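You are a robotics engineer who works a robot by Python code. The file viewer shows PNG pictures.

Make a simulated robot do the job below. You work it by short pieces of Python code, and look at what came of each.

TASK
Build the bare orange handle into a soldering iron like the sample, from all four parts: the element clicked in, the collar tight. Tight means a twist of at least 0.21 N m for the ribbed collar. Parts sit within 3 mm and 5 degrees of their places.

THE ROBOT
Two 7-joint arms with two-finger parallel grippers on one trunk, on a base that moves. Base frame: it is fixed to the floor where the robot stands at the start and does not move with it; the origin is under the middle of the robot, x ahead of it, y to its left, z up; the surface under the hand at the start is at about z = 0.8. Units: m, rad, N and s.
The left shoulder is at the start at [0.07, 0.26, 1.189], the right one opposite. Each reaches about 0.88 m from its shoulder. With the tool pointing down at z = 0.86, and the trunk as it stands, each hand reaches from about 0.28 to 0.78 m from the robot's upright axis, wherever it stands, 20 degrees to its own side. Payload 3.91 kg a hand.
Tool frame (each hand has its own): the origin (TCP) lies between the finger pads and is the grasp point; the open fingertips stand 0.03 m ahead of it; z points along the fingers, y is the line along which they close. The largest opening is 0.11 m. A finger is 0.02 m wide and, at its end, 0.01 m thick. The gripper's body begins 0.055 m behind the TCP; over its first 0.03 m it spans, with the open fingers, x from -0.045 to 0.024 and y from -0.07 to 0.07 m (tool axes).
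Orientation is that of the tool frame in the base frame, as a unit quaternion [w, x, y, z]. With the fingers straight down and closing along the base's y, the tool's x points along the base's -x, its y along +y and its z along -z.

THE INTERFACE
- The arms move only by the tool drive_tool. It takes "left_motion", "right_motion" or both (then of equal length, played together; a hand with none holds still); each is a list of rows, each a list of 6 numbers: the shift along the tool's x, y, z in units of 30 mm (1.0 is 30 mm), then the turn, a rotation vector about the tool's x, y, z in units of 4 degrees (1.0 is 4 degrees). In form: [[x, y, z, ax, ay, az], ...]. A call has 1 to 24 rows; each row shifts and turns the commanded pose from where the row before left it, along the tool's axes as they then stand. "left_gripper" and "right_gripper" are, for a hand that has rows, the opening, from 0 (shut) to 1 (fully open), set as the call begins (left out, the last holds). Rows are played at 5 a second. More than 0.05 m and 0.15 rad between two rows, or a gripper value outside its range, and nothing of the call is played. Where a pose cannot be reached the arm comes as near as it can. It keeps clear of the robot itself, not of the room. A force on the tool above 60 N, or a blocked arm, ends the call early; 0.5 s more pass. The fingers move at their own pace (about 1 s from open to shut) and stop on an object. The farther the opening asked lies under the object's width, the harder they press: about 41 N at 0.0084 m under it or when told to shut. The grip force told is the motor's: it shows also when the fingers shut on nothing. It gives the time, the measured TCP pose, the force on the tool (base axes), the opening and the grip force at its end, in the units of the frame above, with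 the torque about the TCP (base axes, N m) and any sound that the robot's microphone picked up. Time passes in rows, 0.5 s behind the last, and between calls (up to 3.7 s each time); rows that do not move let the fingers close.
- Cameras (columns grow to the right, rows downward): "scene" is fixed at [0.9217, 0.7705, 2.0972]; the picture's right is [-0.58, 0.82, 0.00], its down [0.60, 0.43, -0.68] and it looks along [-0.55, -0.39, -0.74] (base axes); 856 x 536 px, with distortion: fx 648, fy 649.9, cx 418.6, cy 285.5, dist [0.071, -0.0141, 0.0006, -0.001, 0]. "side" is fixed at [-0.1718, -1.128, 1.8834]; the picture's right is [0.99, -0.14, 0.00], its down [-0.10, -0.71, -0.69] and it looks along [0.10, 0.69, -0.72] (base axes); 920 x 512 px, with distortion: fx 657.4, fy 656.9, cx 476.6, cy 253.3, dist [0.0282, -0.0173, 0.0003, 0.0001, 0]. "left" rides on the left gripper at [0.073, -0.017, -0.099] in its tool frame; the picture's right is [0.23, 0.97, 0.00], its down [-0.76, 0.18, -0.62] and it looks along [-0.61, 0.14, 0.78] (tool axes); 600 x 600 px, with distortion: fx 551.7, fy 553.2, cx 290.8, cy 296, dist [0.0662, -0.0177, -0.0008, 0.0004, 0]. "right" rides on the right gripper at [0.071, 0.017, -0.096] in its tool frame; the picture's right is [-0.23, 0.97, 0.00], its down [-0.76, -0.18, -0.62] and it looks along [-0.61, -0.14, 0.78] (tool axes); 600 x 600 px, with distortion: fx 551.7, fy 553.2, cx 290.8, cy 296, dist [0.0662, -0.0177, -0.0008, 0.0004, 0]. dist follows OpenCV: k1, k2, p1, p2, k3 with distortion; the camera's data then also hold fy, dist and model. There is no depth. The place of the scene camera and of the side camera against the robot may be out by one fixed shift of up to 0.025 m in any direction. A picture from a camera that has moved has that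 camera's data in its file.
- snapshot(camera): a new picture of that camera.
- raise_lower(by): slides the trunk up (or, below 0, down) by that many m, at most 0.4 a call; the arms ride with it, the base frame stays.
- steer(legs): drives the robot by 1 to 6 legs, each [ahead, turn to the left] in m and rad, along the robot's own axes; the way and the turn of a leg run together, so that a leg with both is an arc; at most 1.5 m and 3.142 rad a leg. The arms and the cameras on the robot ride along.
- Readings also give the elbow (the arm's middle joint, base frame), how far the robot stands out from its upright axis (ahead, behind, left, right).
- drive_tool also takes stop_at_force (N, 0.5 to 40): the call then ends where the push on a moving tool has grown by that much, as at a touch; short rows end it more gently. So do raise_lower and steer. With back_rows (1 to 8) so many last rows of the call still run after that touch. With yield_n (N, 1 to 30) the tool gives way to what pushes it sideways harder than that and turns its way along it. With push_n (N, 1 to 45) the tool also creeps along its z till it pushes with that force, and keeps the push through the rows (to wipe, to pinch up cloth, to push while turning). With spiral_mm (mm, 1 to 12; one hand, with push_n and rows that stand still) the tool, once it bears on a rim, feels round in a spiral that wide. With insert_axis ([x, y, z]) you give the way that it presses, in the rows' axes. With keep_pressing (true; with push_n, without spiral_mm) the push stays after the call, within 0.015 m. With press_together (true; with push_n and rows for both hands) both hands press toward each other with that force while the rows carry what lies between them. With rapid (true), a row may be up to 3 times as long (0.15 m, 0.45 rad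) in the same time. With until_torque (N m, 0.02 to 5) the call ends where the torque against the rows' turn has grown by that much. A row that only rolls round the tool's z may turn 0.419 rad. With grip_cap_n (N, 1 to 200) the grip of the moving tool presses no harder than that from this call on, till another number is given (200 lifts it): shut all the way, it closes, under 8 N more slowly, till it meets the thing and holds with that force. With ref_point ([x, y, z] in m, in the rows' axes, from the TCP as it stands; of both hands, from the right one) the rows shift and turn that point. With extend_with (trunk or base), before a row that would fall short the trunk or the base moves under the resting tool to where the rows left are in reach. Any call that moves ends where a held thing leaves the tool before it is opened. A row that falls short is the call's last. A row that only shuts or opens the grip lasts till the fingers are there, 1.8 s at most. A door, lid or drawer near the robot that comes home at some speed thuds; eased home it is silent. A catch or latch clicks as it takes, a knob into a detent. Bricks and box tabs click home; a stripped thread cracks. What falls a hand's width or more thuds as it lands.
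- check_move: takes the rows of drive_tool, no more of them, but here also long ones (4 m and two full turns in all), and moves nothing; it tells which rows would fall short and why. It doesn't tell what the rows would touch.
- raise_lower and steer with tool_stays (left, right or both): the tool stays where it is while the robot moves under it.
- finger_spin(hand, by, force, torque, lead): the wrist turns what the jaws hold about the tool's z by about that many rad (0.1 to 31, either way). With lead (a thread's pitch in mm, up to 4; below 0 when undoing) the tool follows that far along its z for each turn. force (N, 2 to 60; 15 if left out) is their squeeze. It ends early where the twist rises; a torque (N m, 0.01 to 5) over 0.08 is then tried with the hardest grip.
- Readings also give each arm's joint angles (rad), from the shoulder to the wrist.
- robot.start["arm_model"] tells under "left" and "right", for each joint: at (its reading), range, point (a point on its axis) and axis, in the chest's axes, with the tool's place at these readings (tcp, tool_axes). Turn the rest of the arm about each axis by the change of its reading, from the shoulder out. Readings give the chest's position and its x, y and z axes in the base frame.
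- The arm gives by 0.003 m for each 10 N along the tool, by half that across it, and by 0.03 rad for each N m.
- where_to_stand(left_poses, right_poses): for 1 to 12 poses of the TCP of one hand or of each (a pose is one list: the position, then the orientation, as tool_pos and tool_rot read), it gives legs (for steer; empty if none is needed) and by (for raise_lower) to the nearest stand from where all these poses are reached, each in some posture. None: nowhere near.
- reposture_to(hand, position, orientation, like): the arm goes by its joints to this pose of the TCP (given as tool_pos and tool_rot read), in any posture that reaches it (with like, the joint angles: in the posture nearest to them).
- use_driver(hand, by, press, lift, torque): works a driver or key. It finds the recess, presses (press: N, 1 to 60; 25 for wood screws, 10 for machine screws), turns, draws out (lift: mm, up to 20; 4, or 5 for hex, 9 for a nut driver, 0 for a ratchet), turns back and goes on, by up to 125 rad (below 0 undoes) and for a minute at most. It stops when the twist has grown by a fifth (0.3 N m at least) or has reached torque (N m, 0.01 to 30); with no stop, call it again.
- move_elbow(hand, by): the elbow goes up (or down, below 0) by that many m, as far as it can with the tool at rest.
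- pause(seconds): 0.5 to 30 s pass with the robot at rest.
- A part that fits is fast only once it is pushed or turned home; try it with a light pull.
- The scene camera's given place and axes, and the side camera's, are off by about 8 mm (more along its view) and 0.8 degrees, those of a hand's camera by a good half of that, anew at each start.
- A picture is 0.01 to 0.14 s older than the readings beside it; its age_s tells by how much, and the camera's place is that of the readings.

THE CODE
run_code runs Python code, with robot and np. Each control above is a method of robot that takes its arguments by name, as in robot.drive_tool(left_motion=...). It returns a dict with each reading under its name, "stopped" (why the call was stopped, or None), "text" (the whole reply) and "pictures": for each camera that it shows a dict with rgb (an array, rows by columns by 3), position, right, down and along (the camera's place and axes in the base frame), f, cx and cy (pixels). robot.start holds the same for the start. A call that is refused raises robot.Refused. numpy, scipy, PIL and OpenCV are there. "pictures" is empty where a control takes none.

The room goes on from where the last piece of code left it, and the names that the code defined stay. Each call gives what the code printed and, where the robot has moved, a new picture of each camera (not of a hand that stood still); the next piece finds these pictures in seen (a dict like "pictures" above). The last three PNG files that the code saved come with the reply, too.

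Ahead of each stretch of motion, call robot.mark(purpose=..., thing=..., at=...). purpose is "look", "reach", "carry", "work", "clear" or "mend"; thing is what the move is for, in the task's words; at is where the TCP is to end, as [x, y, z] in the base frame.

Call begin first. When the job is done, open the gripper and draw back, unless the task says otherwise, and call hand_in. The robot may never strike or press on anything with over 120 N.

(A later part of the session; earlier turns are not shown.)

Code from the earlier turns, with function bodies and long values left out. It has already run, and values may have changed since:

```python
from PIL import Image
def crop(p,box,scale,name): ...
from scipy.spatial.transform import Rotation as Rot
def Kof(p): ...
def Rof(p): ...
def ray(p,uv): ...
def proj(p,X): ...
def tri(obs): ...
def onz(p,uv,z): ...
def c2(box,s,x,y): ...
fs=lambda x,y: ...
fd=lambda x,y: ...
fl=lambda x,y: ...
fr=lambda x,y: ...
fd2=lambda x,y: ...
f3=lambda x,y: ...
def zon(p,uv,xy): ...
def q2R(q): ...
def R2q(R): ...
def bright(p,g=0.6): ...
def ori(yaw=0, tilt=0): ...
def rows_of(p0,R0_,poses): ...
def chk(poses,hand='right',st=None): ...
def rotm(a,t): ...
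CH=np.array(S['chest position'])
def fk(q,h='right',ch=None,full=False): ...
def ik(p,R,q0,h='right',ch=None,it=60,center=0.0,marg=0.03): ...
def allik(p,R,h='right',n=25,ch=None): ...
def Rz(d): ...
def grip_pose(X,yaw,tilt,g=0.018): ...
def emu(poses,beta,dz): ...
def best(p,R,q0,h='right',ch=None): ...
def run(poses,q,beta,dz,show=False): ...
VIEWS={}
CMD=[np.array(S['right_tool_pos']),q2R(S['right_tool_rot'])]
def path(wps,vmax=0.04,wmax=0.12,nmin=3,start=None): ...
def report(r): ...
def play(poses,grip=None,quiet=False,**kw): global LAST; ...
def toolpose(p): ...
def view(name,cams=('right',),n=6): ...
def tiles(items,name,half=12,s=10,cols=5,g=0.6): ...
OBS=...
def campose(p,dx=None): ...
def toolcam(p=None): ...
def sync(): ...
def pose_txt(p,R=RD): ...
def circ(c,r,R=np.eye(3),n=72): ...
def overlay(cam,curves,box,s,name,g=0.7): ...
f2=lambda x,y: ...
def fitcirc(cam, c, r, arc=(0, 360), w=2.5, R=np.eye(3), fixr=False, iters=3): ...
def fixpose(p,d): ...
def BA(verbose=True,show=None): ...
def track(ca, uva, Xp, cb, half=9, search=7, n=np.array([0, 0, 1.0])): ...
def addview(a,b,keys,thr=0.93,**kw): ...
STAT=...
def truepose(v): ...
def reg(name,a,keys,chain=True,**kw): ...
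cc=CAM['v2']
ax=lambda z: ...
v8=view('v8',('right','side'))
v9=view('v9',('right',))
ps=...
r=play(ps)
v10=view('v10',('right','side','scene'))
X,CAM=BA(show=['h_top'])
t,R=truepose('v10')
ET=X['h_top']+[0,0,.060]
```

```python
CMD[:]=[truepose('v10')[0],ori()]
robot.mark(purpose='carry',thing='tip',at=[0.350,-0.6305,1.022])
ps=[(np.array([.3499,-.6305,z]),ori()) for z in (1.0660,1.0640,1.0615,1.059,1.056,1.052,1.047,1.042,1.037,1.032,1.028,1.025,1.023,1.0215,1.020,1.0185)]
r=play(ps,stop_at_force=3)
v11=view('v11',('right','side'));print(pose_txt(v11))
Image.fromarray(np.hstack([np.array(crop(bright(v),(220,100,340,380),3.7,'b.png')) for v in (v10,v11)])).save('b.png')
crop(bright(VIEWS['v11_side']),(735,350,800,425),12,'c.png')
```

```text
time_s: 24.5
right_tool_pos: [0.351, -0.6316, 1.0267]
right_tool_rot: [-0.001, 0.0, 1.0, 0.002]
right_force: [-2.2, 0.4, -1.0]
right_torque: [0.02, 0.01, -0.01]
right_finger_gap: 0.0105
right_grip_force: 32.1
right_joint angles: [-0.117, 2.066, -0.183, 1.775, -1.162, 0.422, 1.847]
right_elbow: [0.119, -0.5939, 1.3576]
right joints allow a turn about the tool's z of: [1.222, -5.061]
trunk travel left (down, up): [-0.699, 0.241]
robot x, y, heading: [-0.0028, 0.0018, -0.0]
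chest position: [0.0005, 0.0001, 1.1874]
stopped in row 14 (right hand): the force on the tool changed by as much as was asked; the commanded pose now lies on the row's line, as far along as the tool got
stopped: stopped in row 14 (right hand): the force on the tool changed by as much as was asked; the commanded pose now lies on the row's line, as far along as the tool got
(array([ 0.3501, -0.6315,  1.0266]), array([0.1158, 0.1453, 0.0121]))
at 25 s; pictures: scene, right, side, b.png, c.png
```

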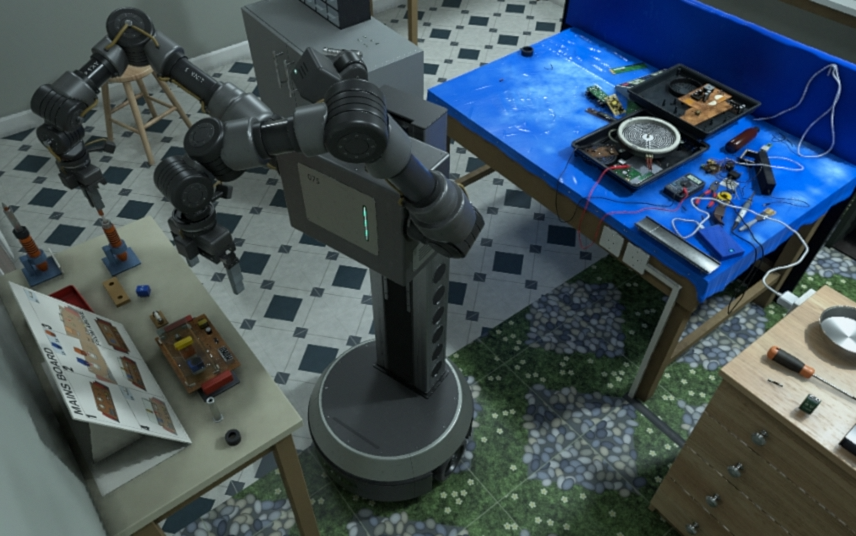

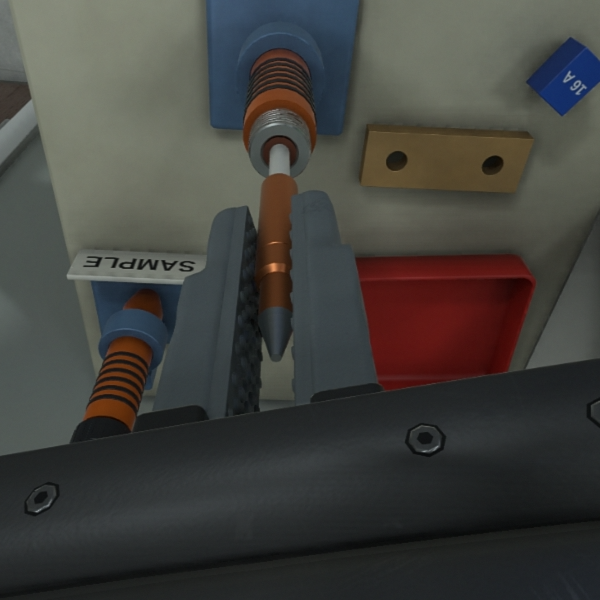

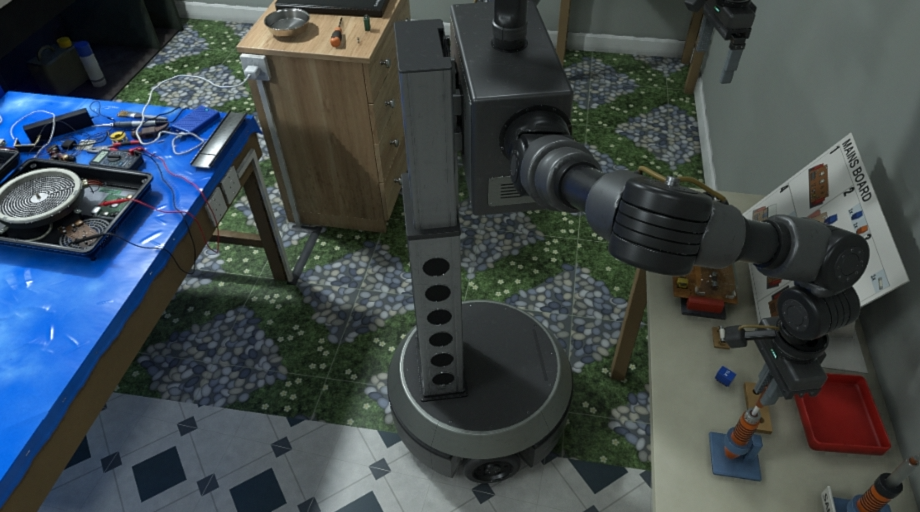

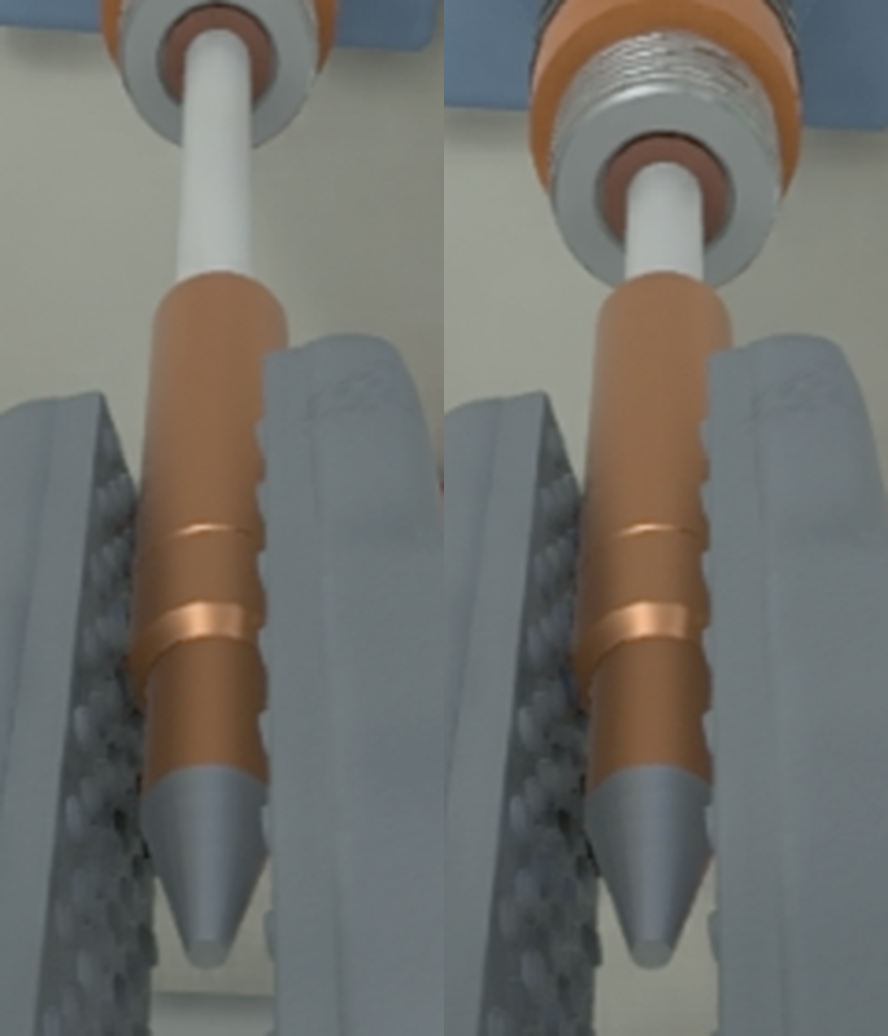

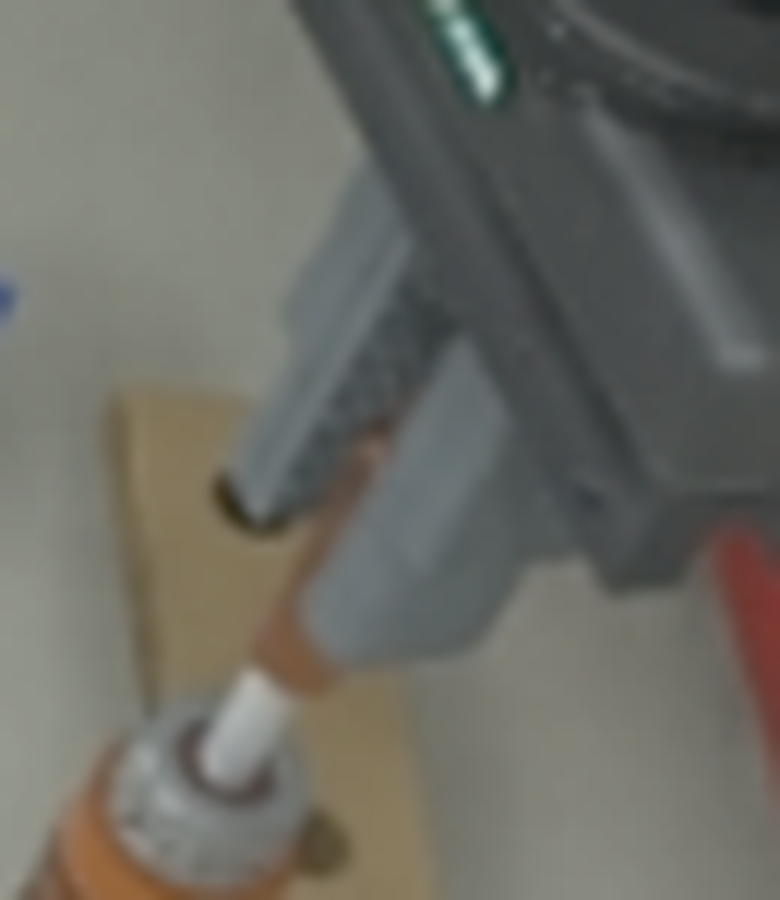

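```python
reg('v11',['v5'],STAT,chain=False)
VIEWS['v0_left']=VIEWS['v0_left']
OBS['s_ctop']={'v0_scene':f3(193,350),'v0_side':fd(1040,825),'v10':(113.5,407)}
OBS['s_stop']={'v0_scene':f3(68,145),'v0_side':fd(1139,728)}
OBS['sl_top']={'v0_scene':fs(840,881),'v0_side':fd2(532,255),'v0_left':fl(258,376)}
OBS['sl_base']={'v0_scene':fs(873,953),'v0_side':fd2(425,570),'v0_left':fl(291,235)}
OBS['co_top']={'v0_scene':fs(931,1021),'v0_side':fd2(388,220),'v0_left':fl(635,448)}
OBS['card2']={'v0_scene':fs(765,1050),'v0_left':fl(247,640),'v0_side':(740.3,215.3)}
OBS['card3']={'v0_scene':fs(38,405),'v0_side':(907,279)}
OBS['card4']={'v0_scene':fs(295,953),'v0_side':(851,133)}
X,CAM=BA(show=['h_top','s_ctop','s_stop','sl_top','sl_base','co_top','card1','card2','card3','card4'])
print('sample tip',zon(CAM['v0_scene'],f3(20,73),X['s_ctop'][:2]));print(truepose('v11')[0])
print('table back corner',onz(CAM['v0_left'],(228,312),.8))
overlay(CAM['v10'],[circ(X['s_ctop'],.0165),circ(X['s_ctop']-[0,0,.02],.0165),circ(X['s_ctop'],.0085)],(70,330,190,450),8,'a.png')
overlay(CAM['v0_scene'],[circ(X['s_ctop'],.0165,n=20),circ(X['s_stop'],.0085,n=20),circ(np.r_[X['s_ctop'][:2],1.046],.001,n=5)],(0,195,45,250),18,'b.png')
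overlay(CAM['v0_left'],[circ(X['co_top'],.0175),circ(np.r_[X['co_top'][:2],.8],.0175),circ(X['sl_top'],.008),circ(X['sl_base'],.011)],(210,45,340,135),8,'c.png')
```

```text
v5 v11 {'rack1': 0.98, 'rack2': 0.98, 'rack3': 0.99, 'rack1b': 0.98, 'rack2b': 0.98, 'hb': 0.99, 'cube1': 0.99, 'cube2': 0.99, 'sign': 0.62, 'hb2': 1.0, 'sign3': 0.99, 'sign4': 0.96, 'tray1': 0.99, 'hole': 0.99, 'cube4': 1.0}
cal [ 0.0104  0.0059 -0.0096  0.0006  0.0038  0.0062 -0.0002  0.0008  0.0005] 
sd  [0.0004 0.0003 0.0006 0.002  0.0017 0.0015 0.0001 0.0001 0.0029] cost 52.27897551918005
[[-0.2, -0.4], [0.4, 0.2], [0.2, 0.5], [-0.0, -2.6], [0.2, 0.0], [-0.1, 1.5], [-0.3, 0.6], [-0.1, -0.6], [0.0, -0.1]]
v0 [ 0.     -0.     -0.0001 -0.      0.0001 -0.0003] {}
v0_left [-0.0018  0.0011  0.0056  0.0012 -0.0024 -0.0047] {}
v0_scene [-0.0028  0.0063  0.001   0.0006  0.001   0.0045] {}
v0_side [ 0.0064  0.0132  0.0061 -0.0005  0.0006  0.0033] {}
v1 [ 0.0003 -0.      0.0003 -0.0009 -0.0003 -0.0002] {}
v10 [-0.0002  0.0002  0.0001  0.0006  0.0004  0.0006] {}
v11 [ 0.0002  0.0006  0.0003  0.0015 -0.0012  0.0012] {}
v2 [ 0.0003 -0.0003  0.0001  0.0011 -0.0005 -0.0007] {'hb': (1.2, 0.8)}
v4 [-0.0001 -0.0003 -0.0003  0.0005  0.0008  0.    ] {}
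v5 [-0.0006 -0.     -0.0004 -0.0007  0.0016 -0.0005] {}
v6 [ 0.0007 -0.0005  0.0001 -0.0019 -0.0014 -0.001 ] {}
v8 [-0.0007  0.0004 -0.0002  0.0002  0.0004  0.0001] {}
card1 [ 0.4989 -0.4459  0.8056] [0.0008 0.0005 0.0011]
h_top [ 0.3502 -0.6302  0.9456] [0.0006 0.0003 0.0014]
s_ctop [ 0.497  -0.7691  0.9514] [0.0011 0.0008 0.0012]
s_stop [ 0.4969 -0.769   1.0191] [0.0015 0.0012 0.0016]
sl_top [ 0.5469 -0.0487  0.8755] [0.002  0.0022 0.0024]
sl_base [ 0.5465 -0.0485  0.8024] [0.002  0.0022 0.0026]
co_top [0.5636 0.0212 0.8207] [0.0022 0.0024 0.0027]
card2 [ 0.6234 -0.045   0.8077] [0.0021 0.0023 0.0026]
card3 [ 0.6429 -0.487   1.0654] [0.0018 0.0017 0.0017]
card4 [ 0.7678 -0.0901  1.064 ] [0.0026 0.003  0.0026]
sample tip [ 0.4972 -0.7692  1.0421]
[ 0.3508 -0.6309  1.027 ]
table back corner [ 0.8462 -0.0123  0.8   ]
at 25 s; pictures: a.png, b.png, c.png
```

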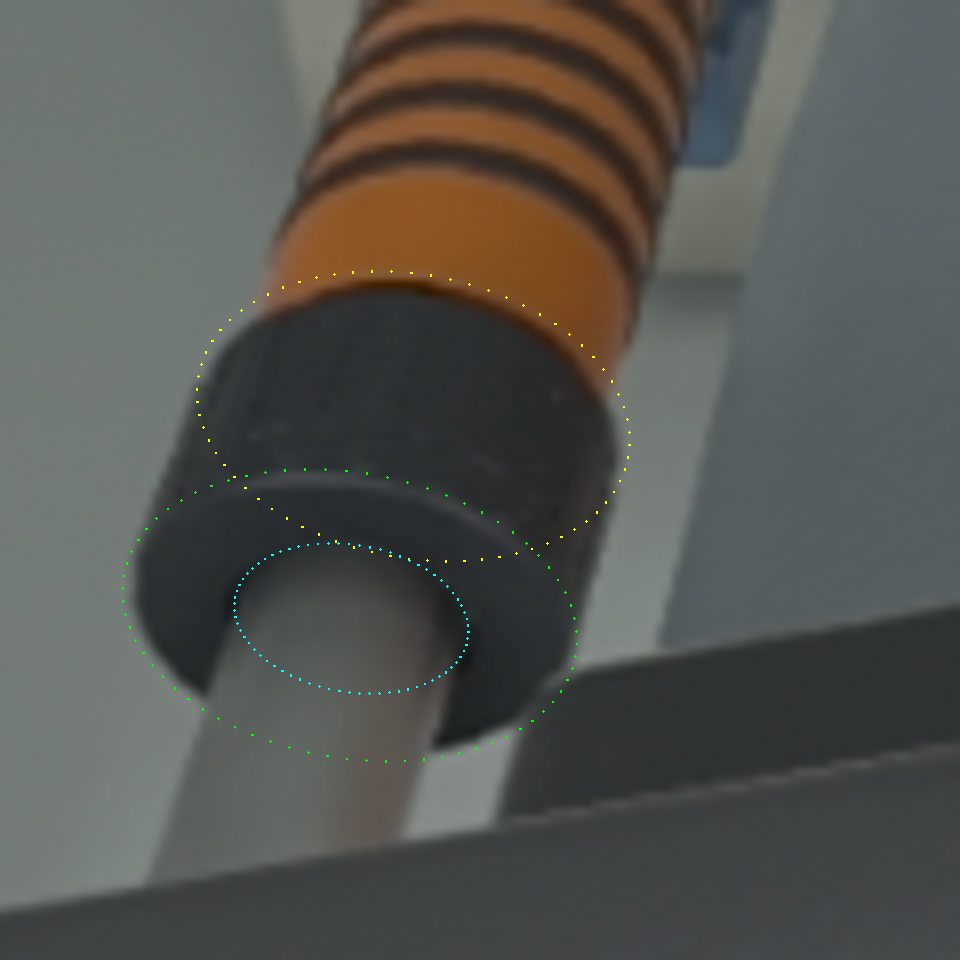

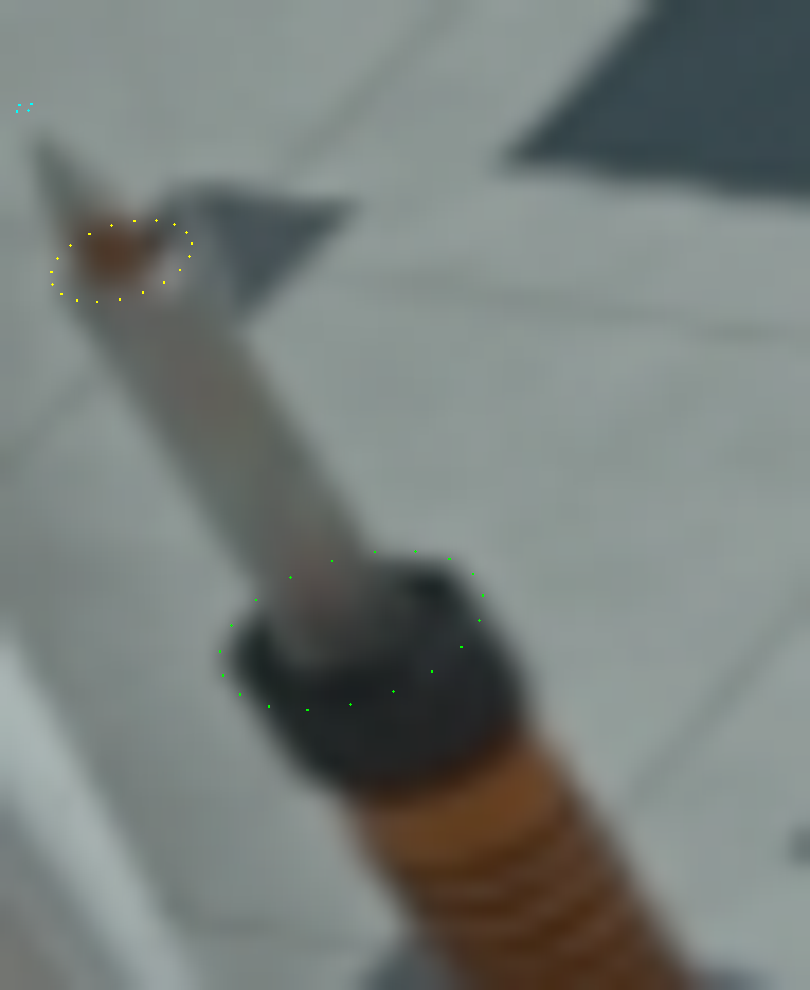

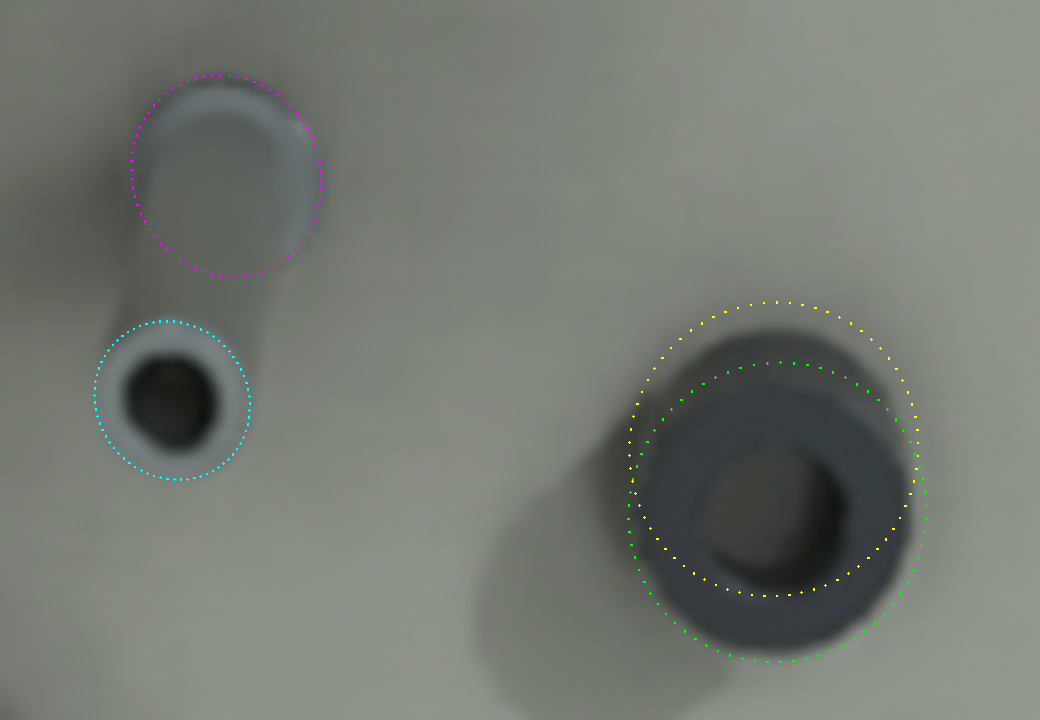

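```python
H=np.array([.3502,-.6302,.945])
def bestB(p,R,q0,ch=None):
    return best(p,R,q0,ch=ch)
qB=[1.6,0.05,-1.9,1.1,-1.13,0.21,2.1]
for beta in (0,8):
  for dz in (0.15,0.2,0.235):
    for yaw,tl in [(45,0),(10,-15),(160,15)]:
        a=[((.547,-.049,.96),ori(yaw,tl)),((.547,-.049,.86),ori(yaw,tl)),((.50,-.2,1.0),ori(yaw,tl)),((.45,-.35,1.05),ori(yaw,tl)),((.4,-.5,1.1),ori(yaw,tl)),((.35,-.63,1.115),ori(yaw,tl)),((.35,-.63,1.005),ori(yaw,tl))]
        m,q=run(a,qB,beta,dz);print(beta,dz,yaw,tl,m)
a=[((.547,-.049,.96),ori(45)),((.547,-.049,.86),ori(45)),((.50,-.2,1.0),ori(45)),((.45,-.35,1.05),ori(45)),((.4,-.5,1.1),ori(45)),((.35,-.63,1.115),ori(45)),((.35,-.63,1.005),ori(45))]
m,q=run(a,qB,0,.235,True)
b=[grip_pose((.42,-.35,1.03),120,15),grip_pose((.565,.018,.9),200,30),grip_pose((.565,.018,.81),200,30),grip_pose((.45,-.35,1.0),220,30),grip_pose(H+[0,0,.12],240,30)]+[grip_pose(H,y,30) for y in range(260,-61,-20)]
print();m,q=run(b,q,0,.235,True)
```

```text
0 0.15 45 0 [ 0.41  0.38  0.42  0.34  0.14 -0.14  0.2 ]
0 0.15 10 -15 [0.23 0.43 0.2  0.28 0.18 0.61 0.7 ]
0 0.15 160 15 [0.37 0.38 0.38 0.27 0.15 0.53 0.62]
0 0.2 45 0 [ 0.4   0.35  0.44  0.37  0.22 -0.01  0.37]
0 0.2 10 -15 [0.32 0.5  0.3  0.35 0.31 0.64 0.77]
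0 0.2 160 15 [0.37 0.39 0.39 0.34 0.26 0.56 0.7 ]
0 0.235 45 0 [0.39 0.32 0.45 0.4  0.28 0.11 0.48]
0 0.235 10 -15 [0.4  0.51 0.38 0.41 0.42 0.67 0.8 ]
0 0.235 160 15 [0.37 0.42 0.41 0.4  0.35 0.6  0.75]
8 0.15 45 0 [ 0.44  0.47  0.4   0.28 -0.14  0.51  0.69]
8 0.15 10 -15 [0.13 0.36 0.11 0.17 0.29 0.53 0.67]
8 0.15 160 15 [0.38 0.43 0.34 0.15 0.23 0.5  0.6 ]
8 0.2 45 0 [0.45 0.5  0.42 0.34 0.01 0.59 0.77]
8 0.2 10 -15 [0.23 0.49 0.22 0.25 0.33 0.59 0.74]
8 0.2 160 15 [0.4  0.47 0.37 0.23 0.27 0.53 0.67]
8 0.235 45 0 [0.46 0.51 0.45 0.38 0.14 0.65 0.79]
8 0.235 10 -15 [0.32 0.59 0.32 0.31 0.38 0.64 0.8 ]
8 0.235 160 15 [0.42 0.51 0.39 0.29 0.32 0.57 0.72]
[ 1.38 -0.02 -2.03  1.12 -1.08  0.01  1.97] 0.39
[ 0.92 -0.09 -1.17  0.55 -1.14 -0.67  1.13] 0.32
[ 1.53  0.4  -2.12  1.68 -1.02 -0.09  2.04] 0.45
[ 1.67  0.83 -2.16  1.95 -1.06 -0.12  1.85] 0.4
[ 1.94  1.24 -2.29  1.95 -1.19 -0.02  1.44] 0.28
[ 2.24  1.5  -2.45  1.69 -1.35  0.02  0.96] 0.11
[ 1.5   1.42 -2.08  1.56 -0.98 -0.01  0.93] 0.48

[ 1.69  0.68 -2.29  2.16 -1.19 -0.43  0.91] 0.28
[ 0.92  0.12 -1.52  1.29 -0.71 -0.87 -1.27] 0.52
[ 0.73  0.04 -1.45  0.97 -0.36 -0.75 -1.71] 0.44
[ 0.36  1.11 -0.65  2.01 -0.97 -0.4  -1.86] 0.5
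[-0.47  1.86 -0.54  1.52 -0.16  0.7  -2.32] 0.68
[-1.62  1.97  0.17  1.11  0.24  0.87 -2.39] -0.46
[-1.53  1.89  0.11  1.25  0.31  0.66 -2.12] -0.38
[-1.4   1.82  0.04  1.4   0.29  0.42 -1.9 ] -0.25
[-1.26  1.73  0.01  1.56  0.2   0.16 -1.72] -0.11
[-1.19  1.68 -0.    1.69  0.14 -0.13 -1.48] -0.04
[-1.25  1.77 -0.01  1.78  0.15 -0.41 -1.09] -0.1
[-1.32  1.94  0.    1.84  0.04 -0.63 -0.56] -0.17
[-1.38  2.14  0.03  1.84 -0.25 -0.68  0.11] -0.22
[-1.42  2.32  0.04  1.79 -0.48 -0.54  0.71] -0.27
[-1.45  2.43  0.02  1.7  -0.57 -0.28  1.12] -0.3
[-1.47  2.5  -0.    1.57 -0.57  0.01  1.43] -0.32
[-1.5   2.53 -0.04  1.43 -0.53  0.3   1.69] -0.35
[-1.54  2.53 -0.09  1.28 -0.42  0.58  1.98] -0.39
[-1.58  2.49 -0.13  1.15 -0.27  0.81  2.3 ] -0.43
[-1.62  2.41 -0.11  1.04 -0.12  0.98  2.64] -0.47
[-1.65  2.3  -0.01  0.96 -0.02  1.07  2.96] -0.5
[-1.67  2.18  0.11  0.95  0.03  1.08  3.26] -0.52
at 25 s; pictures: none, as the robot has not moved
```

```python
CMD[:]=[truepose('v11')[0],ori()]
robot.mark(purpose='carry',thing='tip',at=[0.350,-0.6305,1.022])
ps=[(np.array([.3498,-.6306,z]),ori()) for z in (1.0255,1.024,1.0228,1.0216,1.0205,1.0195)]
r=play(ps,stop_at_force=6)
v12=view('v12',('right','side'));print(pose_txt(v12))
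ch=CH+[0,0,.235]
qA=np.array(r['right_joint angles'])
for yaw,tl in [(20,-15),(45,0)]:
  for q0 in ([1.1,.1,-1.5,1.4,-1.,-.4,2.],[1.4,.1,-1.9,1.4,-1.,-.2,2.]):
    R=ori(yaw,tl);p=np.array([.547,-.049,.98])
    qb,e=ik(p,R,q0,ch=ch);print(yaw,tl,qb.round(2),e)
    for s in np.linspace(0,1,9):
        pp,RR,pts_,_=fk(qA+(qb-qA)*s,ch=ch,full=True);print('   ',pp.round(3),RR[:,2].round(2),pts_[3].round(2))
```

```text
time_s: 25.9
right_tool_pos: [0.352, -0.6309, 1.0196]
right_tool_rot: [-0.001, 0.0, 1.0, 0.001]
right_force: [-1.1, -0.6, 1.2]
right_torque: [0.02, 0.0, 0.02]
right_finger_gap: 0.0105
right_grip_force: 32.8
right_joint angles: [-0.122, 2.056, -0.185, 1.78, -1.155, 0.407, 1.85]
right_elbow: [0.1213, -0.6005, 1.3531]
right joints allow a turn about the tool's z of: [1.222, -5.061]
trunk travel left (down, up): [-0.699, 0.241]
robot x, y, heading: [-0.0028, 0.0018, -0.0]
chest position: [0.0004, 0.0002, 1.1875]
stopped: None
(array([ 0.3494, -0.6304,  1.0206]), array([ 0.0957, -0.0378,  0.0152]))
20 -15 [ 1.16  0.18 -1.54  1.39 -1.24 -0.58  2.3 ] 9.425294057416082e-06
    [ 0.352 -0.63   1.254] [-0.  0. -1.] [ 0.12 -0.6   1.59]
    [ 0.333 -0.64   1.17 ] [ 0.04  0.09 -0.99] [ 0.1  -0.63  1.51]
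    [ 0.335 -0.608  1.08 ] [ 0.05  0.19 -0.98] [ 0.1  -0.64  1.42]
    [ 0.358 -0.541  1.001] [ 0.03  0.26 -0.96] [ 0.13 -0.63  1.34]
    [ 0.396 -0.448  0.945] [ 0.    0.31 -0.95] [ 0.18 -0.59  1.27]
    [ 0.439 -0.343  0.918] [-0.02  0.31 -0.95] [ 0.25 -0.54  1.23]
    [ 0.48  -0.237  0.918] [-0.    0.27 -0.96] [ 0.31 -0.47  1.22]
    [ 0.517 -0.138  0.94 ] [ 0.08  0.18 -0.98] [ 0.37 -0.39  1.23]
    [ 0.547 -0.049  0.98 ] [ 0.24  0.09 -0.97] [ 0.42 -0.3   1.27]
20 -15 [ 1.32  0.15 -1.85  1.44 -1.06 -0.41  2.45] 6.733418512047107e-06
    [ 0.352 -0.63   1.254] [-0.  0. -1.] [ 0.12 -0.6   1.59]
    [ 0.33  -0.634  1.165] [ 0.04  0.12 -0.99] [ 0.09 -0.63  1.51]
    [ 0.333 -0.592  1.071] [ 0.05  0.24 -0.97] [ 0.1  -0.64  1.41]
    [ 0.36  -0.513  0.992] [ 0.03  0.34 -0.94] [ 0.13 -0.62  1.33]
    [ 0.399 -0.41   0.941] [-0.01  0.4  -0.92] [ 0.19 -0.59  1.27]
    [ 0.439 -0.301  0.92 ] [-0.04  0.39 -0.92] [ 0.27 -0.53  1.24]
    [ 0.476 -0.2    0.923] [-0.03  0.32 -0.95] [ 0.34 -0.46  1.24]
    [ 0.51  -0.116  0.944] [ 0.06  0.21 -0.98] [ 0.4  -0.38  1.27]
    [ 0.547 -0.049  0.98 ] [ 0.24  0.09 -0.97] [ 0.44 -0.29  1.32]
45 0 [ 1.26  0.04 -1.66  1.09 -1.34 -0.23  1.82] 5.24200640469536e-07
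    [ 0.352 -0.63   1.254] [-0.  0. -1.] [ 0.12 -0.6   1.59]
    [ 0.33  -0.64   1.166] [ 0.03  0.14 -0.99] [ 0.1  -0.63  1.5 ]
    [ 0.331 -0.603  1.07 ] [ 0.03  0.28 -0.96] [ 0.1  -0.64  1.41]
    [ 0.355 -0.526  0.987] [-0.01  0.39 -0.92] [ 0.14 -0.62  1.32]
    [ 0.393 -0.424  0.931] [-0.09  0.46 -0.89] [ 0.2  -0.58  1.26]
    [ 0.434 -0.313  0.908] [-0.17  0.44 -0.88] [ 0.27 -0.51  1.22]
    [ 0.472 -0.21   0.911] [-0.22  0.35 -0.91] [ 0.35 -0.43  1.22]
    [ 0.509 -0.122  0.936] [-0.17  0.19 -0.97] [ 0.4  -0.34  1.25]
    [ 0.547 -0.049  0.98 ] [ 0.  0. -1.] [ 0.43 -0.24  1.3 ]
45 0 [ 1.39  0.01 -1.96  1.16 -1.15 -0.01  1.97] 1.5581861713785497e-06
    [ 0.352 -0.63   1.254] [-0.  0. -1.] [ 0.12 -0.6   1.59]
    [ 0.326 -0.633  1.16 ] [ 0.03  0.17 -0.98] [ 0.09 -0.63  1.5 ]
    [ 0.328 -0.583  1.06 ] [ 0.03  0.34 -0.94] [ 0.1  -0.64  1.4 ]
    [ 0.354 -0.494  0.98 ] [-0.02  0.47 -0.88] [ 0.14 -0.62  1.32]
    [ 0.391 -0.383  0.93 ] [-0.11  0.54 -0.83] [ 0.21 -0.57  1.26]
    [ 0.427 -0.271  0.912] [-0.21  0.52 -0.83] [ 0.29 -0.5   1.23]
    [ 0.461 -0.175  0.917] [-0.26  0.4  -0.88] [ 0.36 -0.42  1.24]
    [ 0.499 -0.102  0.939] [-0.2   0.21 -0.96] [ 0.42 -0.33  1.28]
    [ 0.547 -0.049  0.98 ] [ 0.  0. -1.] [ 0.44 -0.23  1.34]
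at 26 s; pictures: scene, right, side
```

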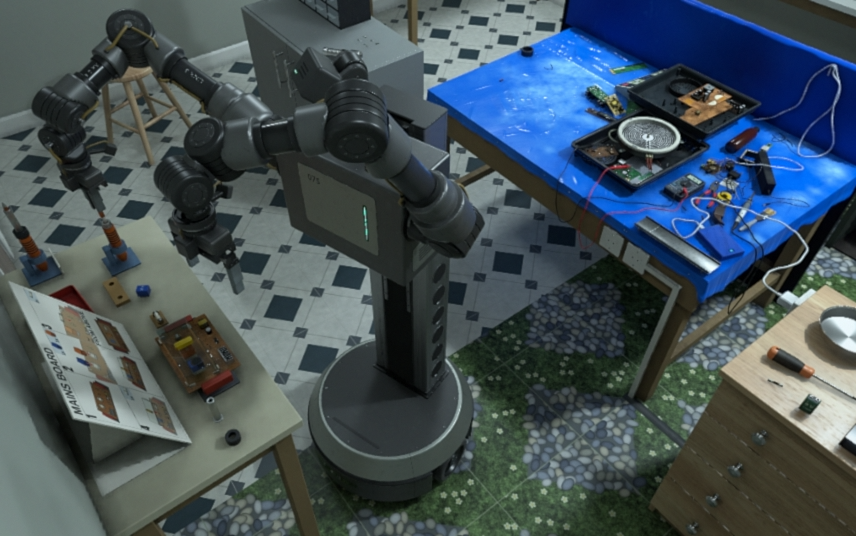

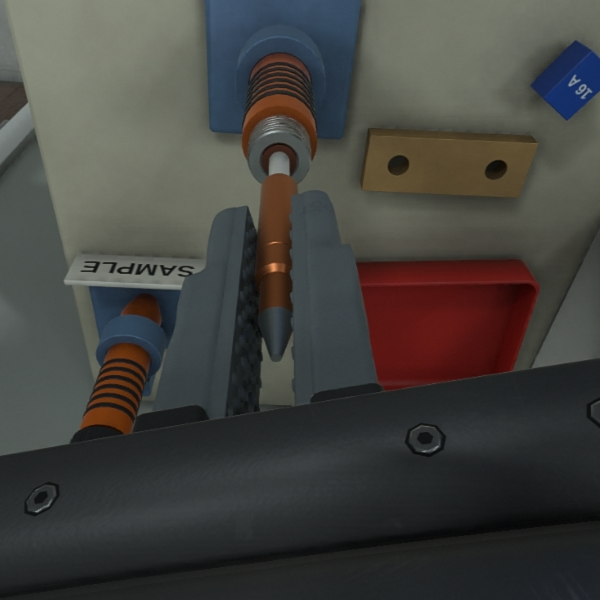

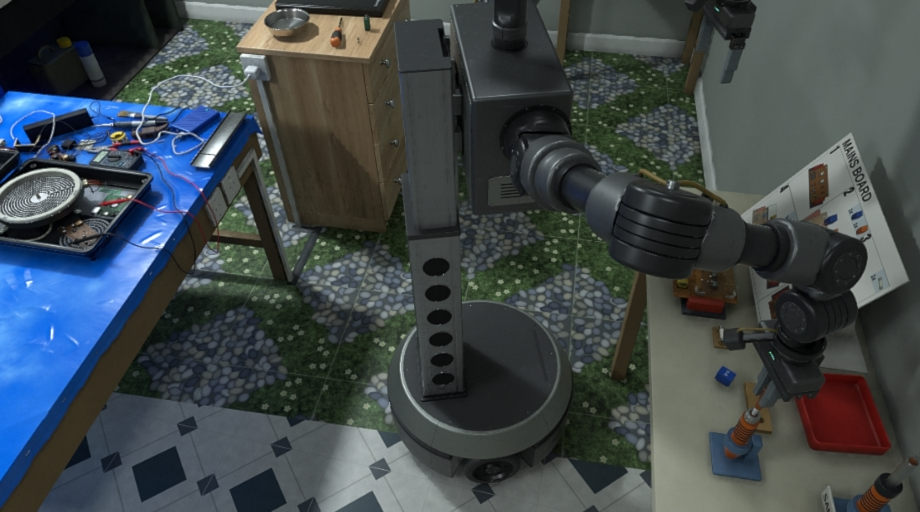

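```python
def emu(poses,beta,dz):
    ps=[(Rz(-beta)@np.array(p)-[0,0,dz],Rz(-beta)@R) for p,R in poses]
    try: return robot.check_move(right_motion=rows_of(*CMD,ps))['text'][:150]
    except robot.Refused as e: return str(e)
for dz in (0.235,0.2):
  for yaw,tl in [(45,0),(20,-15),(10,-25)]:
    R=ori(yaw,tl)
    back=[((.547,-.049,.96),R),((.547,-.049,.86),R),((.54,-.07,.96),R),((.45,-.35,1.05),R),((.35,-.63,1.115),R),((.35,-.63,1.005),R)]
    for nm,t in [('direct',[((.45,-.35,1.08),ori(yaw/2,tl/2))]),('low',[((.36,-.54,1.10),ori(0,0)),((.38,-.48,1.0),ori(yaw/4,tl/4)),((.45,-.3,.98),ori(yaw/2,tl/2))]),('tilted',[((.34,-.56,1.10),ori(30,-10)),((.38,-.48,1.0),ori(60,-20)),((.45,-.3,.98),ori(60,-20))])]:
        print(dz,yaw,tl,nm,emu(t+back,0,dz))
for zend in (1.10,1.16):
    qb,e=ik(np.array([.52,-.08,zend]),ori(20,-15),[1.5,.2,-1.9,1.6,-1.,-.2,2.4],ch=ch,center=.3);print(qb.round(2),e)
    for s in np.linspace(0,1,11):
        pp,RR,pts_,_=fk(qA+(qb-qA)*s,ch=ch,full=True);print('   ',pp.round(3),RR[:,2].round(2),pts_[3].round(2))
```

```text
0.235 45 0 direct right hand would fall short: row 2, 3, 4, 5 (row 2: joint 1, 2 at its end (1 is at the shoulder); short by 0.325 m and 0.367 rad; another posture of t
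0.235 45 0 low right hand would fall short: row 2, 3, 4, 5, 6, 7 (row 2: joint 1 at its end (1 is at the shoulder); short by 0.014 m and 0.017 rad; another posture o
0.235 45 0 tilted every row is in reach
0.235 20 -15 direct right hand would fall short: row 2, 3, 4, 5 (row 2: joint 1, 2 at its end (1 is at the shoulder); short by 0.311 m and 0.209 rad; another posture of t
0.235 20 -15 low right hand would fall short: row 2, 3, 4, 5, 6, 7 (row 2: joint 1 at its end (1 is at the shoulder); short by 0.011 m and 0.017 rad; another posture o
0.235 20 -15 tilted every row is in reach
0.235 10 -25 direct right hand would fall short: row 2, 3, 4, 5 (row 2: joint 1, 2 at its end (1 is at the shoulder); short by 0.31 m and 0.227 rad; another posture of th
0.235 10 -25 low right hand would fall short: row 2, 3, 4, 5, 6, 7 (row 2: joint 1 at its end (1 is at the shoulder); short by 0.009 m and 0.0 rad; another posture of 
0.235 10 -25 tilted every row is in reach
0.2 45 0 direct right hand would fall short: row 2, 3, 4, 5 (row 2: joint 1, 2 at its end (1 is at the shoulder); short by 0.294 m and 0.332 rad; another posture of t
0.2 45 0 low right hand would fall short: row 3, 4, 5, 6, 7 (row 3: joint 1, 2 at its end (1 is at the shoulder); short by 0.13 m and 0.14 rad; another posture of 
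0.2 45 0 tilted every row is in reach
0.2 20 -15 direct right hand would fall short: row 2, 3, 4, 5 (row 2: joint 1, 2 at its end (1 is at the shoulder); short by 0.28 m and 0.175 rad; another posture of th
0.2 20 -15 low right hand would fall short: row 3, 4, 5, 6, 7 (row 3: joint 1, 2 at its end (1 is at the shoulder); short by 0.122 m and 0.07 rad; another posture of
0.2 20 -15 tilted every row is in reach
0.2 10 -25 direct right hand would fall short: row 2, 3, 4, 5 (row 2: joint 1, 2 at its end (1 is at the shoulder); short by 0.278 m and 0.192 rad; another posture of t
0.2 10 -25 low right hand would fall short: row 3, 4, 5, 6, 7 (row 3: joint 1, 2 at its end (1 is at the shoulder); short by 0.122 m and 0.07 rad; another posture of
0.2 10 -25 tilted every row is in reach
[ 1.64  0.24 -1.92  1.83 -1.14 -0.26  2.78] 4.428689800027438e-05
    [ 0.352 -0.63   1.254] [-0.  0. -1.] [ 0.12 -0.6   1.59]
    [ 0.331 -0.625  1.191] [ 0.04  0.11 -0.99] [ 0.09 -0.62  1.53]
    [ 0.332 -0.59   1.126] [ 0.06  0.23 -0.97] [ 0.09 -0.64  1.46]
    [ 0.351 -0.531  1.071] [ 0.06  0.34 -0.94] [ 0.11 -0.64  1.39]
    [ 0.381 -0.454  1.034] [ 0.04  0.42 -0.91] [ 0.15 -0.62  1.34]
    [ 0.415 -0.369  1.017] [ 0.01  0.47 -0.88] [ 0.2  -0.59  1.3 ]
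    [ 0.444 -0.286  1.018] [-0.02  0.47 -0.88] [ 0.27 -0.56  1.29]
    [ 0.467 -0.21   1.031] [-0.03  0.43 -0.9 ] [ 0.33 -0.51  1.3 ]
    [ 0.484 -0.15   1.05 ] [ 0.    0.34 -0.94] [ 0.39 -0.45  1.33]
    [ 0.5   -0.106  1.073] [ 0.09  0.22 -0.97] [ 0.43 -0.39  1.38]
    [ 0.52 -0.08  1.1 ] [ 0.24  0.09 -0.97] [ 0.44 -0.32  1.44]
[ 1.8   0.24 -1.93  1.89 -1.14 -0.13  2.85] 4.760330360831333e-05
    [ 0.352 -0.63   1.254] [-0.  0. -1.] [ 0.12 -0.6   1.59]
    [ 0.334 -0.621  1.195] [ 0.04  0.13 -0.99] [ 0.09 -0.62  1.53]
    [ 0.338 -0.581  1.135] [ 0.08  0.26 -0.96] [ 0.09 -0.64  1.46]
    [ 0.363 -0.517  1.087] [ 0.08  0.38 -0.92] [ 0.11 -0.64  1.39]
    [ 0.397 -0.437  1.059] [ 0.07  0.47 -0.88] [ 0.15 -0.62  1.34]
    [ 0.432 -0.351  1.053] [ 0.03  0.53 -0.85] [ 0.21 -0.59  1.31]
    [ 0.461 -0.266  1.063] [-0.01  0.53 -0.85] [ 0.28 -0.56  1.31]
    [ 0.48  -0.193  1.083] [-0.03  0.48 -0.88] [ 0.34 -0.51  1.33]
    [ 0.492 -0.136  1.106] [ 0.    0.38 -0.92] [ 0.4  -0.45  1.37]
    [ 0.503 -0.098  1.131] [ 0.09  0.24 -0.97] [ 0.43 -0.39  1.43]
    [ 0.52 -0.08  1.16] [ 0.24  0.09 -0.97] [ 0.44 -0.32  1.5 ]
at 26 s; pictures: scene, side
```

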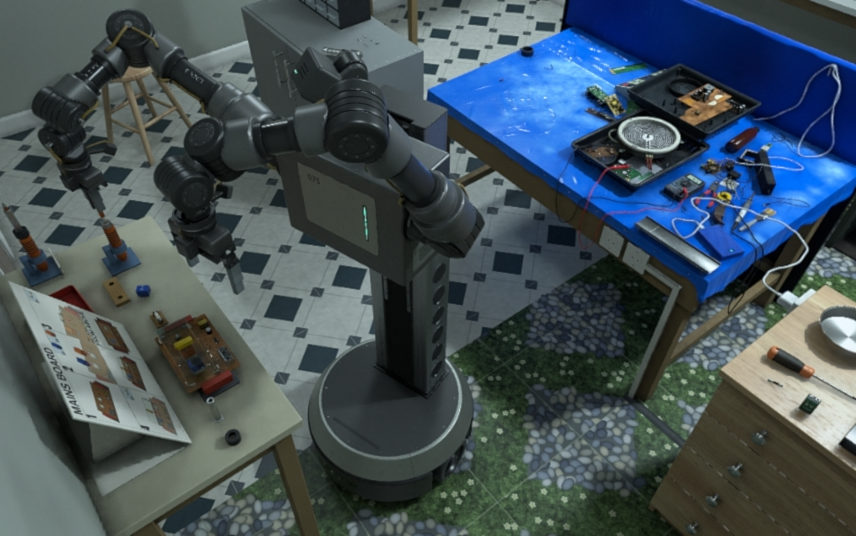

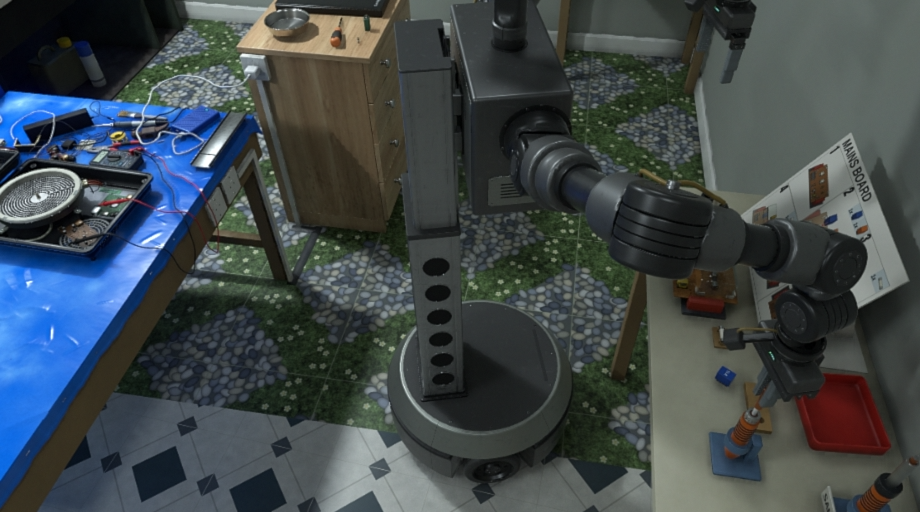

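```python
def ori2(yaw,ld,lean):
    a=np.radians(ld);return Rot.from_rotvec(np.radians(lean)*np.array([-np.sin(a),np.cos(a),0])).as_matrix()@ori(yaw)
print(np.abs(ori2(60,240,20)-ori(60,-20)).max(),np.abs(ori2(200,200,30)-ori(200,30)).max())
def boxpts(x,y,z,d=.006):
    g=[np.linspace(a,b,max(2,int((b-a)/d)+1)) for a,b in (x,y,z)];return np.stack(np.meshgrid(*g),-1).reshape(-1,3)
def handpts(gap,fingers=True):
    L=[boxpts((-.045,.024),(-.07,.07),(-.085,-.055)),boxpts((-.06,.035),(-.085,.085),(-.125,-.085),.01),boxpts((.062,.10),(.003,.04),(-.13,-.09)),boxpts((-.055,.055),(-.055,.055),(-.25,-.125),.015)]
    if fingers: L+=[boxpts((-.01,.01),(gap/2,gap/2+.018),(-.055,.03)),boxpts((-.01,.01),(-gap/2-.018,-gap/2),(-.055,.03))]
    return np.vstack(L)
def cyl(W,xy,r,z1): return np.hypot(np.maximum(0,np.linalg.norm(W[:,:2]-xy,axis=1)-r),np.maximum(0,W[:,2]-z1)).min()
from scipy.spatial import cKDTree
uu=np.linspace(0,1,50)
CARD=cKDTree(np.array([(1-a)*((1-b)*X['card1']+b*X['card2'])+a*((1-b)*X['card3']+b*X['card4']) for a in uu for b in uu]))
def clear(poses,gap,fingers=True,extra=None):
    hp=handpts(gap,fingers);o={}
    if extra is not None: hp=np.vstack([hp,extra])
    for i,(p,R) in enumerate(poses):
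        W=hp@R.T+p
        for k,v in dict(iron=cyl(W,H[:2],.008,1.043),sample=cyl(W,X['s_ctop'][:2],.016,1.043),card=CARD.query(W)[0].min(),board=cyl(W,np.array([.475,-.23]),.13,.88),sleeve=cyl(W,X['sl_top'][:2],.008,.876)).items():
            if k not in o or v<o[k][0]: o[k]=(round(float(v),3),i)
    return o
R=ori(60)
go=[((.34,-.56,1.11),ori(30,-10)),((.38,-.47,1.01),ori(60,-20)),((.45,-.3,.985),ori(60,-20)),((.547,-.049,.95),R)]
back=[((.45,-.35,1.05),R),((.35,-.63,1.115),R)]
b=[((.34,-.56,1.10),ori2(80,240,10)),((.38,-.47,1.01),ori2(110,240,20)),((.45,-.3,.985),ori2(150,235,28)),grip_pose((.564,.021,.9),210,30),grip_pose((.564,.021,.81),210,30),grip_pose((.45,-.35,1.03),230,30),grip_pose(H+[0,0,.12],250,30)]+[grip_pose(H,y,30) for y in range(250,-21,-30)]
for dz in (.235,.22,.2,.17): print(dz,emu(go+back+b,0,dz))
ps=path(go,start=(CMD[0]+[0,0,.22],CMD[1]));print(len(ps),clear(ps,.04))
```

```text
1.1102230246251565e-16 1.1102230246251565e-16
0.235 every row is in reach
0.22 every row is in reach
0.2 right hand would fall short: row 6 (row 6: joint 3, 5 at its end (1 is at the shoulder); short by 0.006 m and 0.0 rad; another posture of the arm reac
0.17 right hand would fall short: row 6, 7 (row 6: joint 3, 5 at its end (1 is at the shoulder); short by 0.042 m and 0.0 rad; another posture of the arm r
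21 {'iron': (0.047, 4), 'sample': (0.19, 7), 'card': (0.085, 20), 'board': (0.047, 18), 'sleeve': (0.046, 20)}
at 26 s; pictures: scene, side
```

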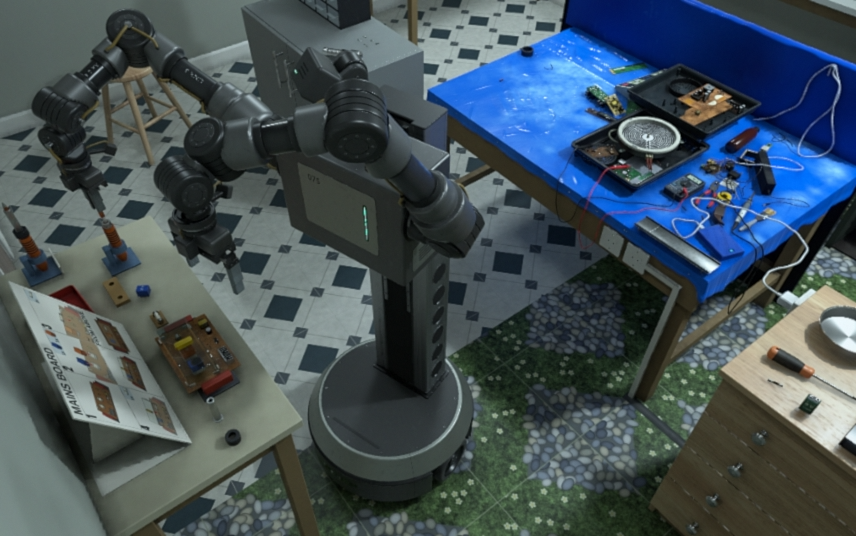

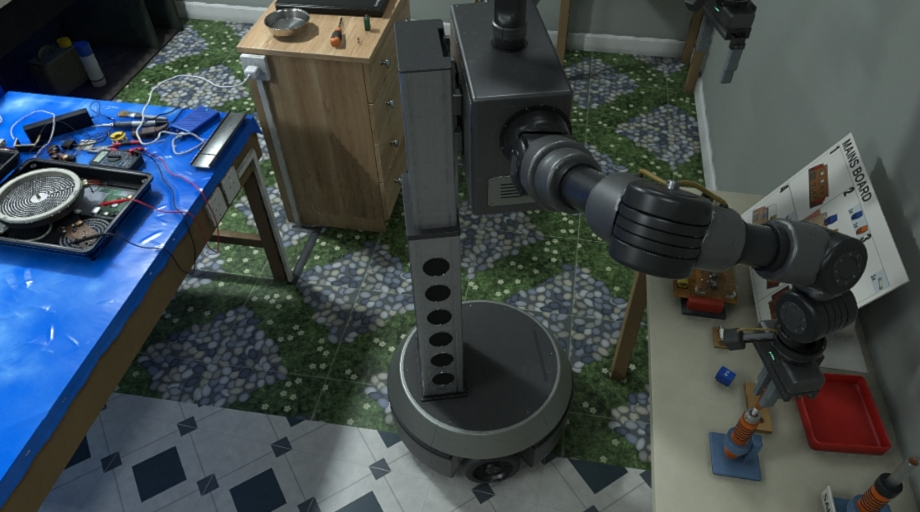

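```python
robot.mark(purpose='clear',thing='tip',at=[0.350,-0.6305,1.255])
r=play([tuple(CMD)],grip=0.38,quiet=True);print(r['right_finger_gap'],r['stopped'])
v13=view('v13',('right',))
assert r['right_finger_gap']>0.035
r=robot.raise_lower(by=0.235);LAST=r;report(r)
CMD[0]=CMD[0]+[0,0,.235]
v14=view('v14',('right','scene','side'));reg('v14',['v4'],STAT)
ps=path(go);print(len(ps),clear(ps,.042))
c=robot.check_move(right_motion=rows_of(*CMD,ps))['text'];print(c)
if c.startswith('every'):
    robot.mark(purpose='reach',thing='sleeve',at=[0.547,-0.049,0.86])
    r=play(ps)
    v15=view('v15',('right','scene','side'));print(pose_txt(v15,ori(60)))
crop(bright(v13),(200,100,360,400),3.5,'a.png')
```

```text
0.0419 None
time_s: 30.3
right_tool_pos: [0.3513, -0.6323, 1.2533]
right_tool_rot: [-0.001, 0.0, 1.0, 0.001]
right_force: [-0.2, 0.5, 0.2]
right_torque: [-0.01, -0.02, -0.03]
right_finger_gap: 0.0419
right_grip_force: 0.0
right_joint angles: [-0.122, 2.053, -0.188, 1.782, -1.154, 0.403, 1.85]
right_elbow: [0.1179, -0.599, 1.5882]
trunk travel left (down, up): [-0.934, 0.006]
robot x, y, heading: [-0.0028, 0.0018, -0.0]
chest position: [0.0008, -0.001, 1.4239]
stopped: None
v4 v14 {'rack1': 0.93, 'rack2': 0.88, 'rack3': 0.94, 'rack1b': 0.94, 'rack2b': 0.9, 'hb': 0.99, 'cube1': 0, 'cube2': 0.96, 'sign': 0.83, 'hb2': 0.99, 'sign3': 0.9, 'sign4': 0.74, 'tray1': 0.97, 'hole': 0.99, 'cube4': 0, 'card1': 0.96}
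21 {'iron': (0.047, 5), 'sample': (0.19, 7), 'card': (0.084, 20), 'board': (0.047, 18), 'sleeve': (0.046, 20)}
every row is in reach
time_s: 34.9
right_tool_pos: [0.5486, -0.0504, 0.9494]
right_tool_rot: [0.001, -0.5, 0.866, 0.0]
right_force: [0.1, -0.3, -0.1]
right_torque: [0.02, -0.02, 0.0]
right_finger_gap: 0.0419
right_grip_force: 0.1
right_joint angles: [1.196, 0.014, -1.641, 0.979, -1.295, -0.271, 1.466]
right_elbow: [0.42, -0.2349, 1.2833]
right joints allow a turn about the tool's z of: [1.745, -5.061]
trunk travel left (down, up): [-0.934, 0.006]
robot x, y, heading: [-0.0028, 0.0018, -0.0]
chest position: [0.0005, -0.0006, 1.424]
stopped: None
(array([ 0.5477, -0.0514,  0.9503]), array([-0.0716, -0.1171, -0.0168]))
at 35 s; pictures: scene, right, left, side, a.png
```

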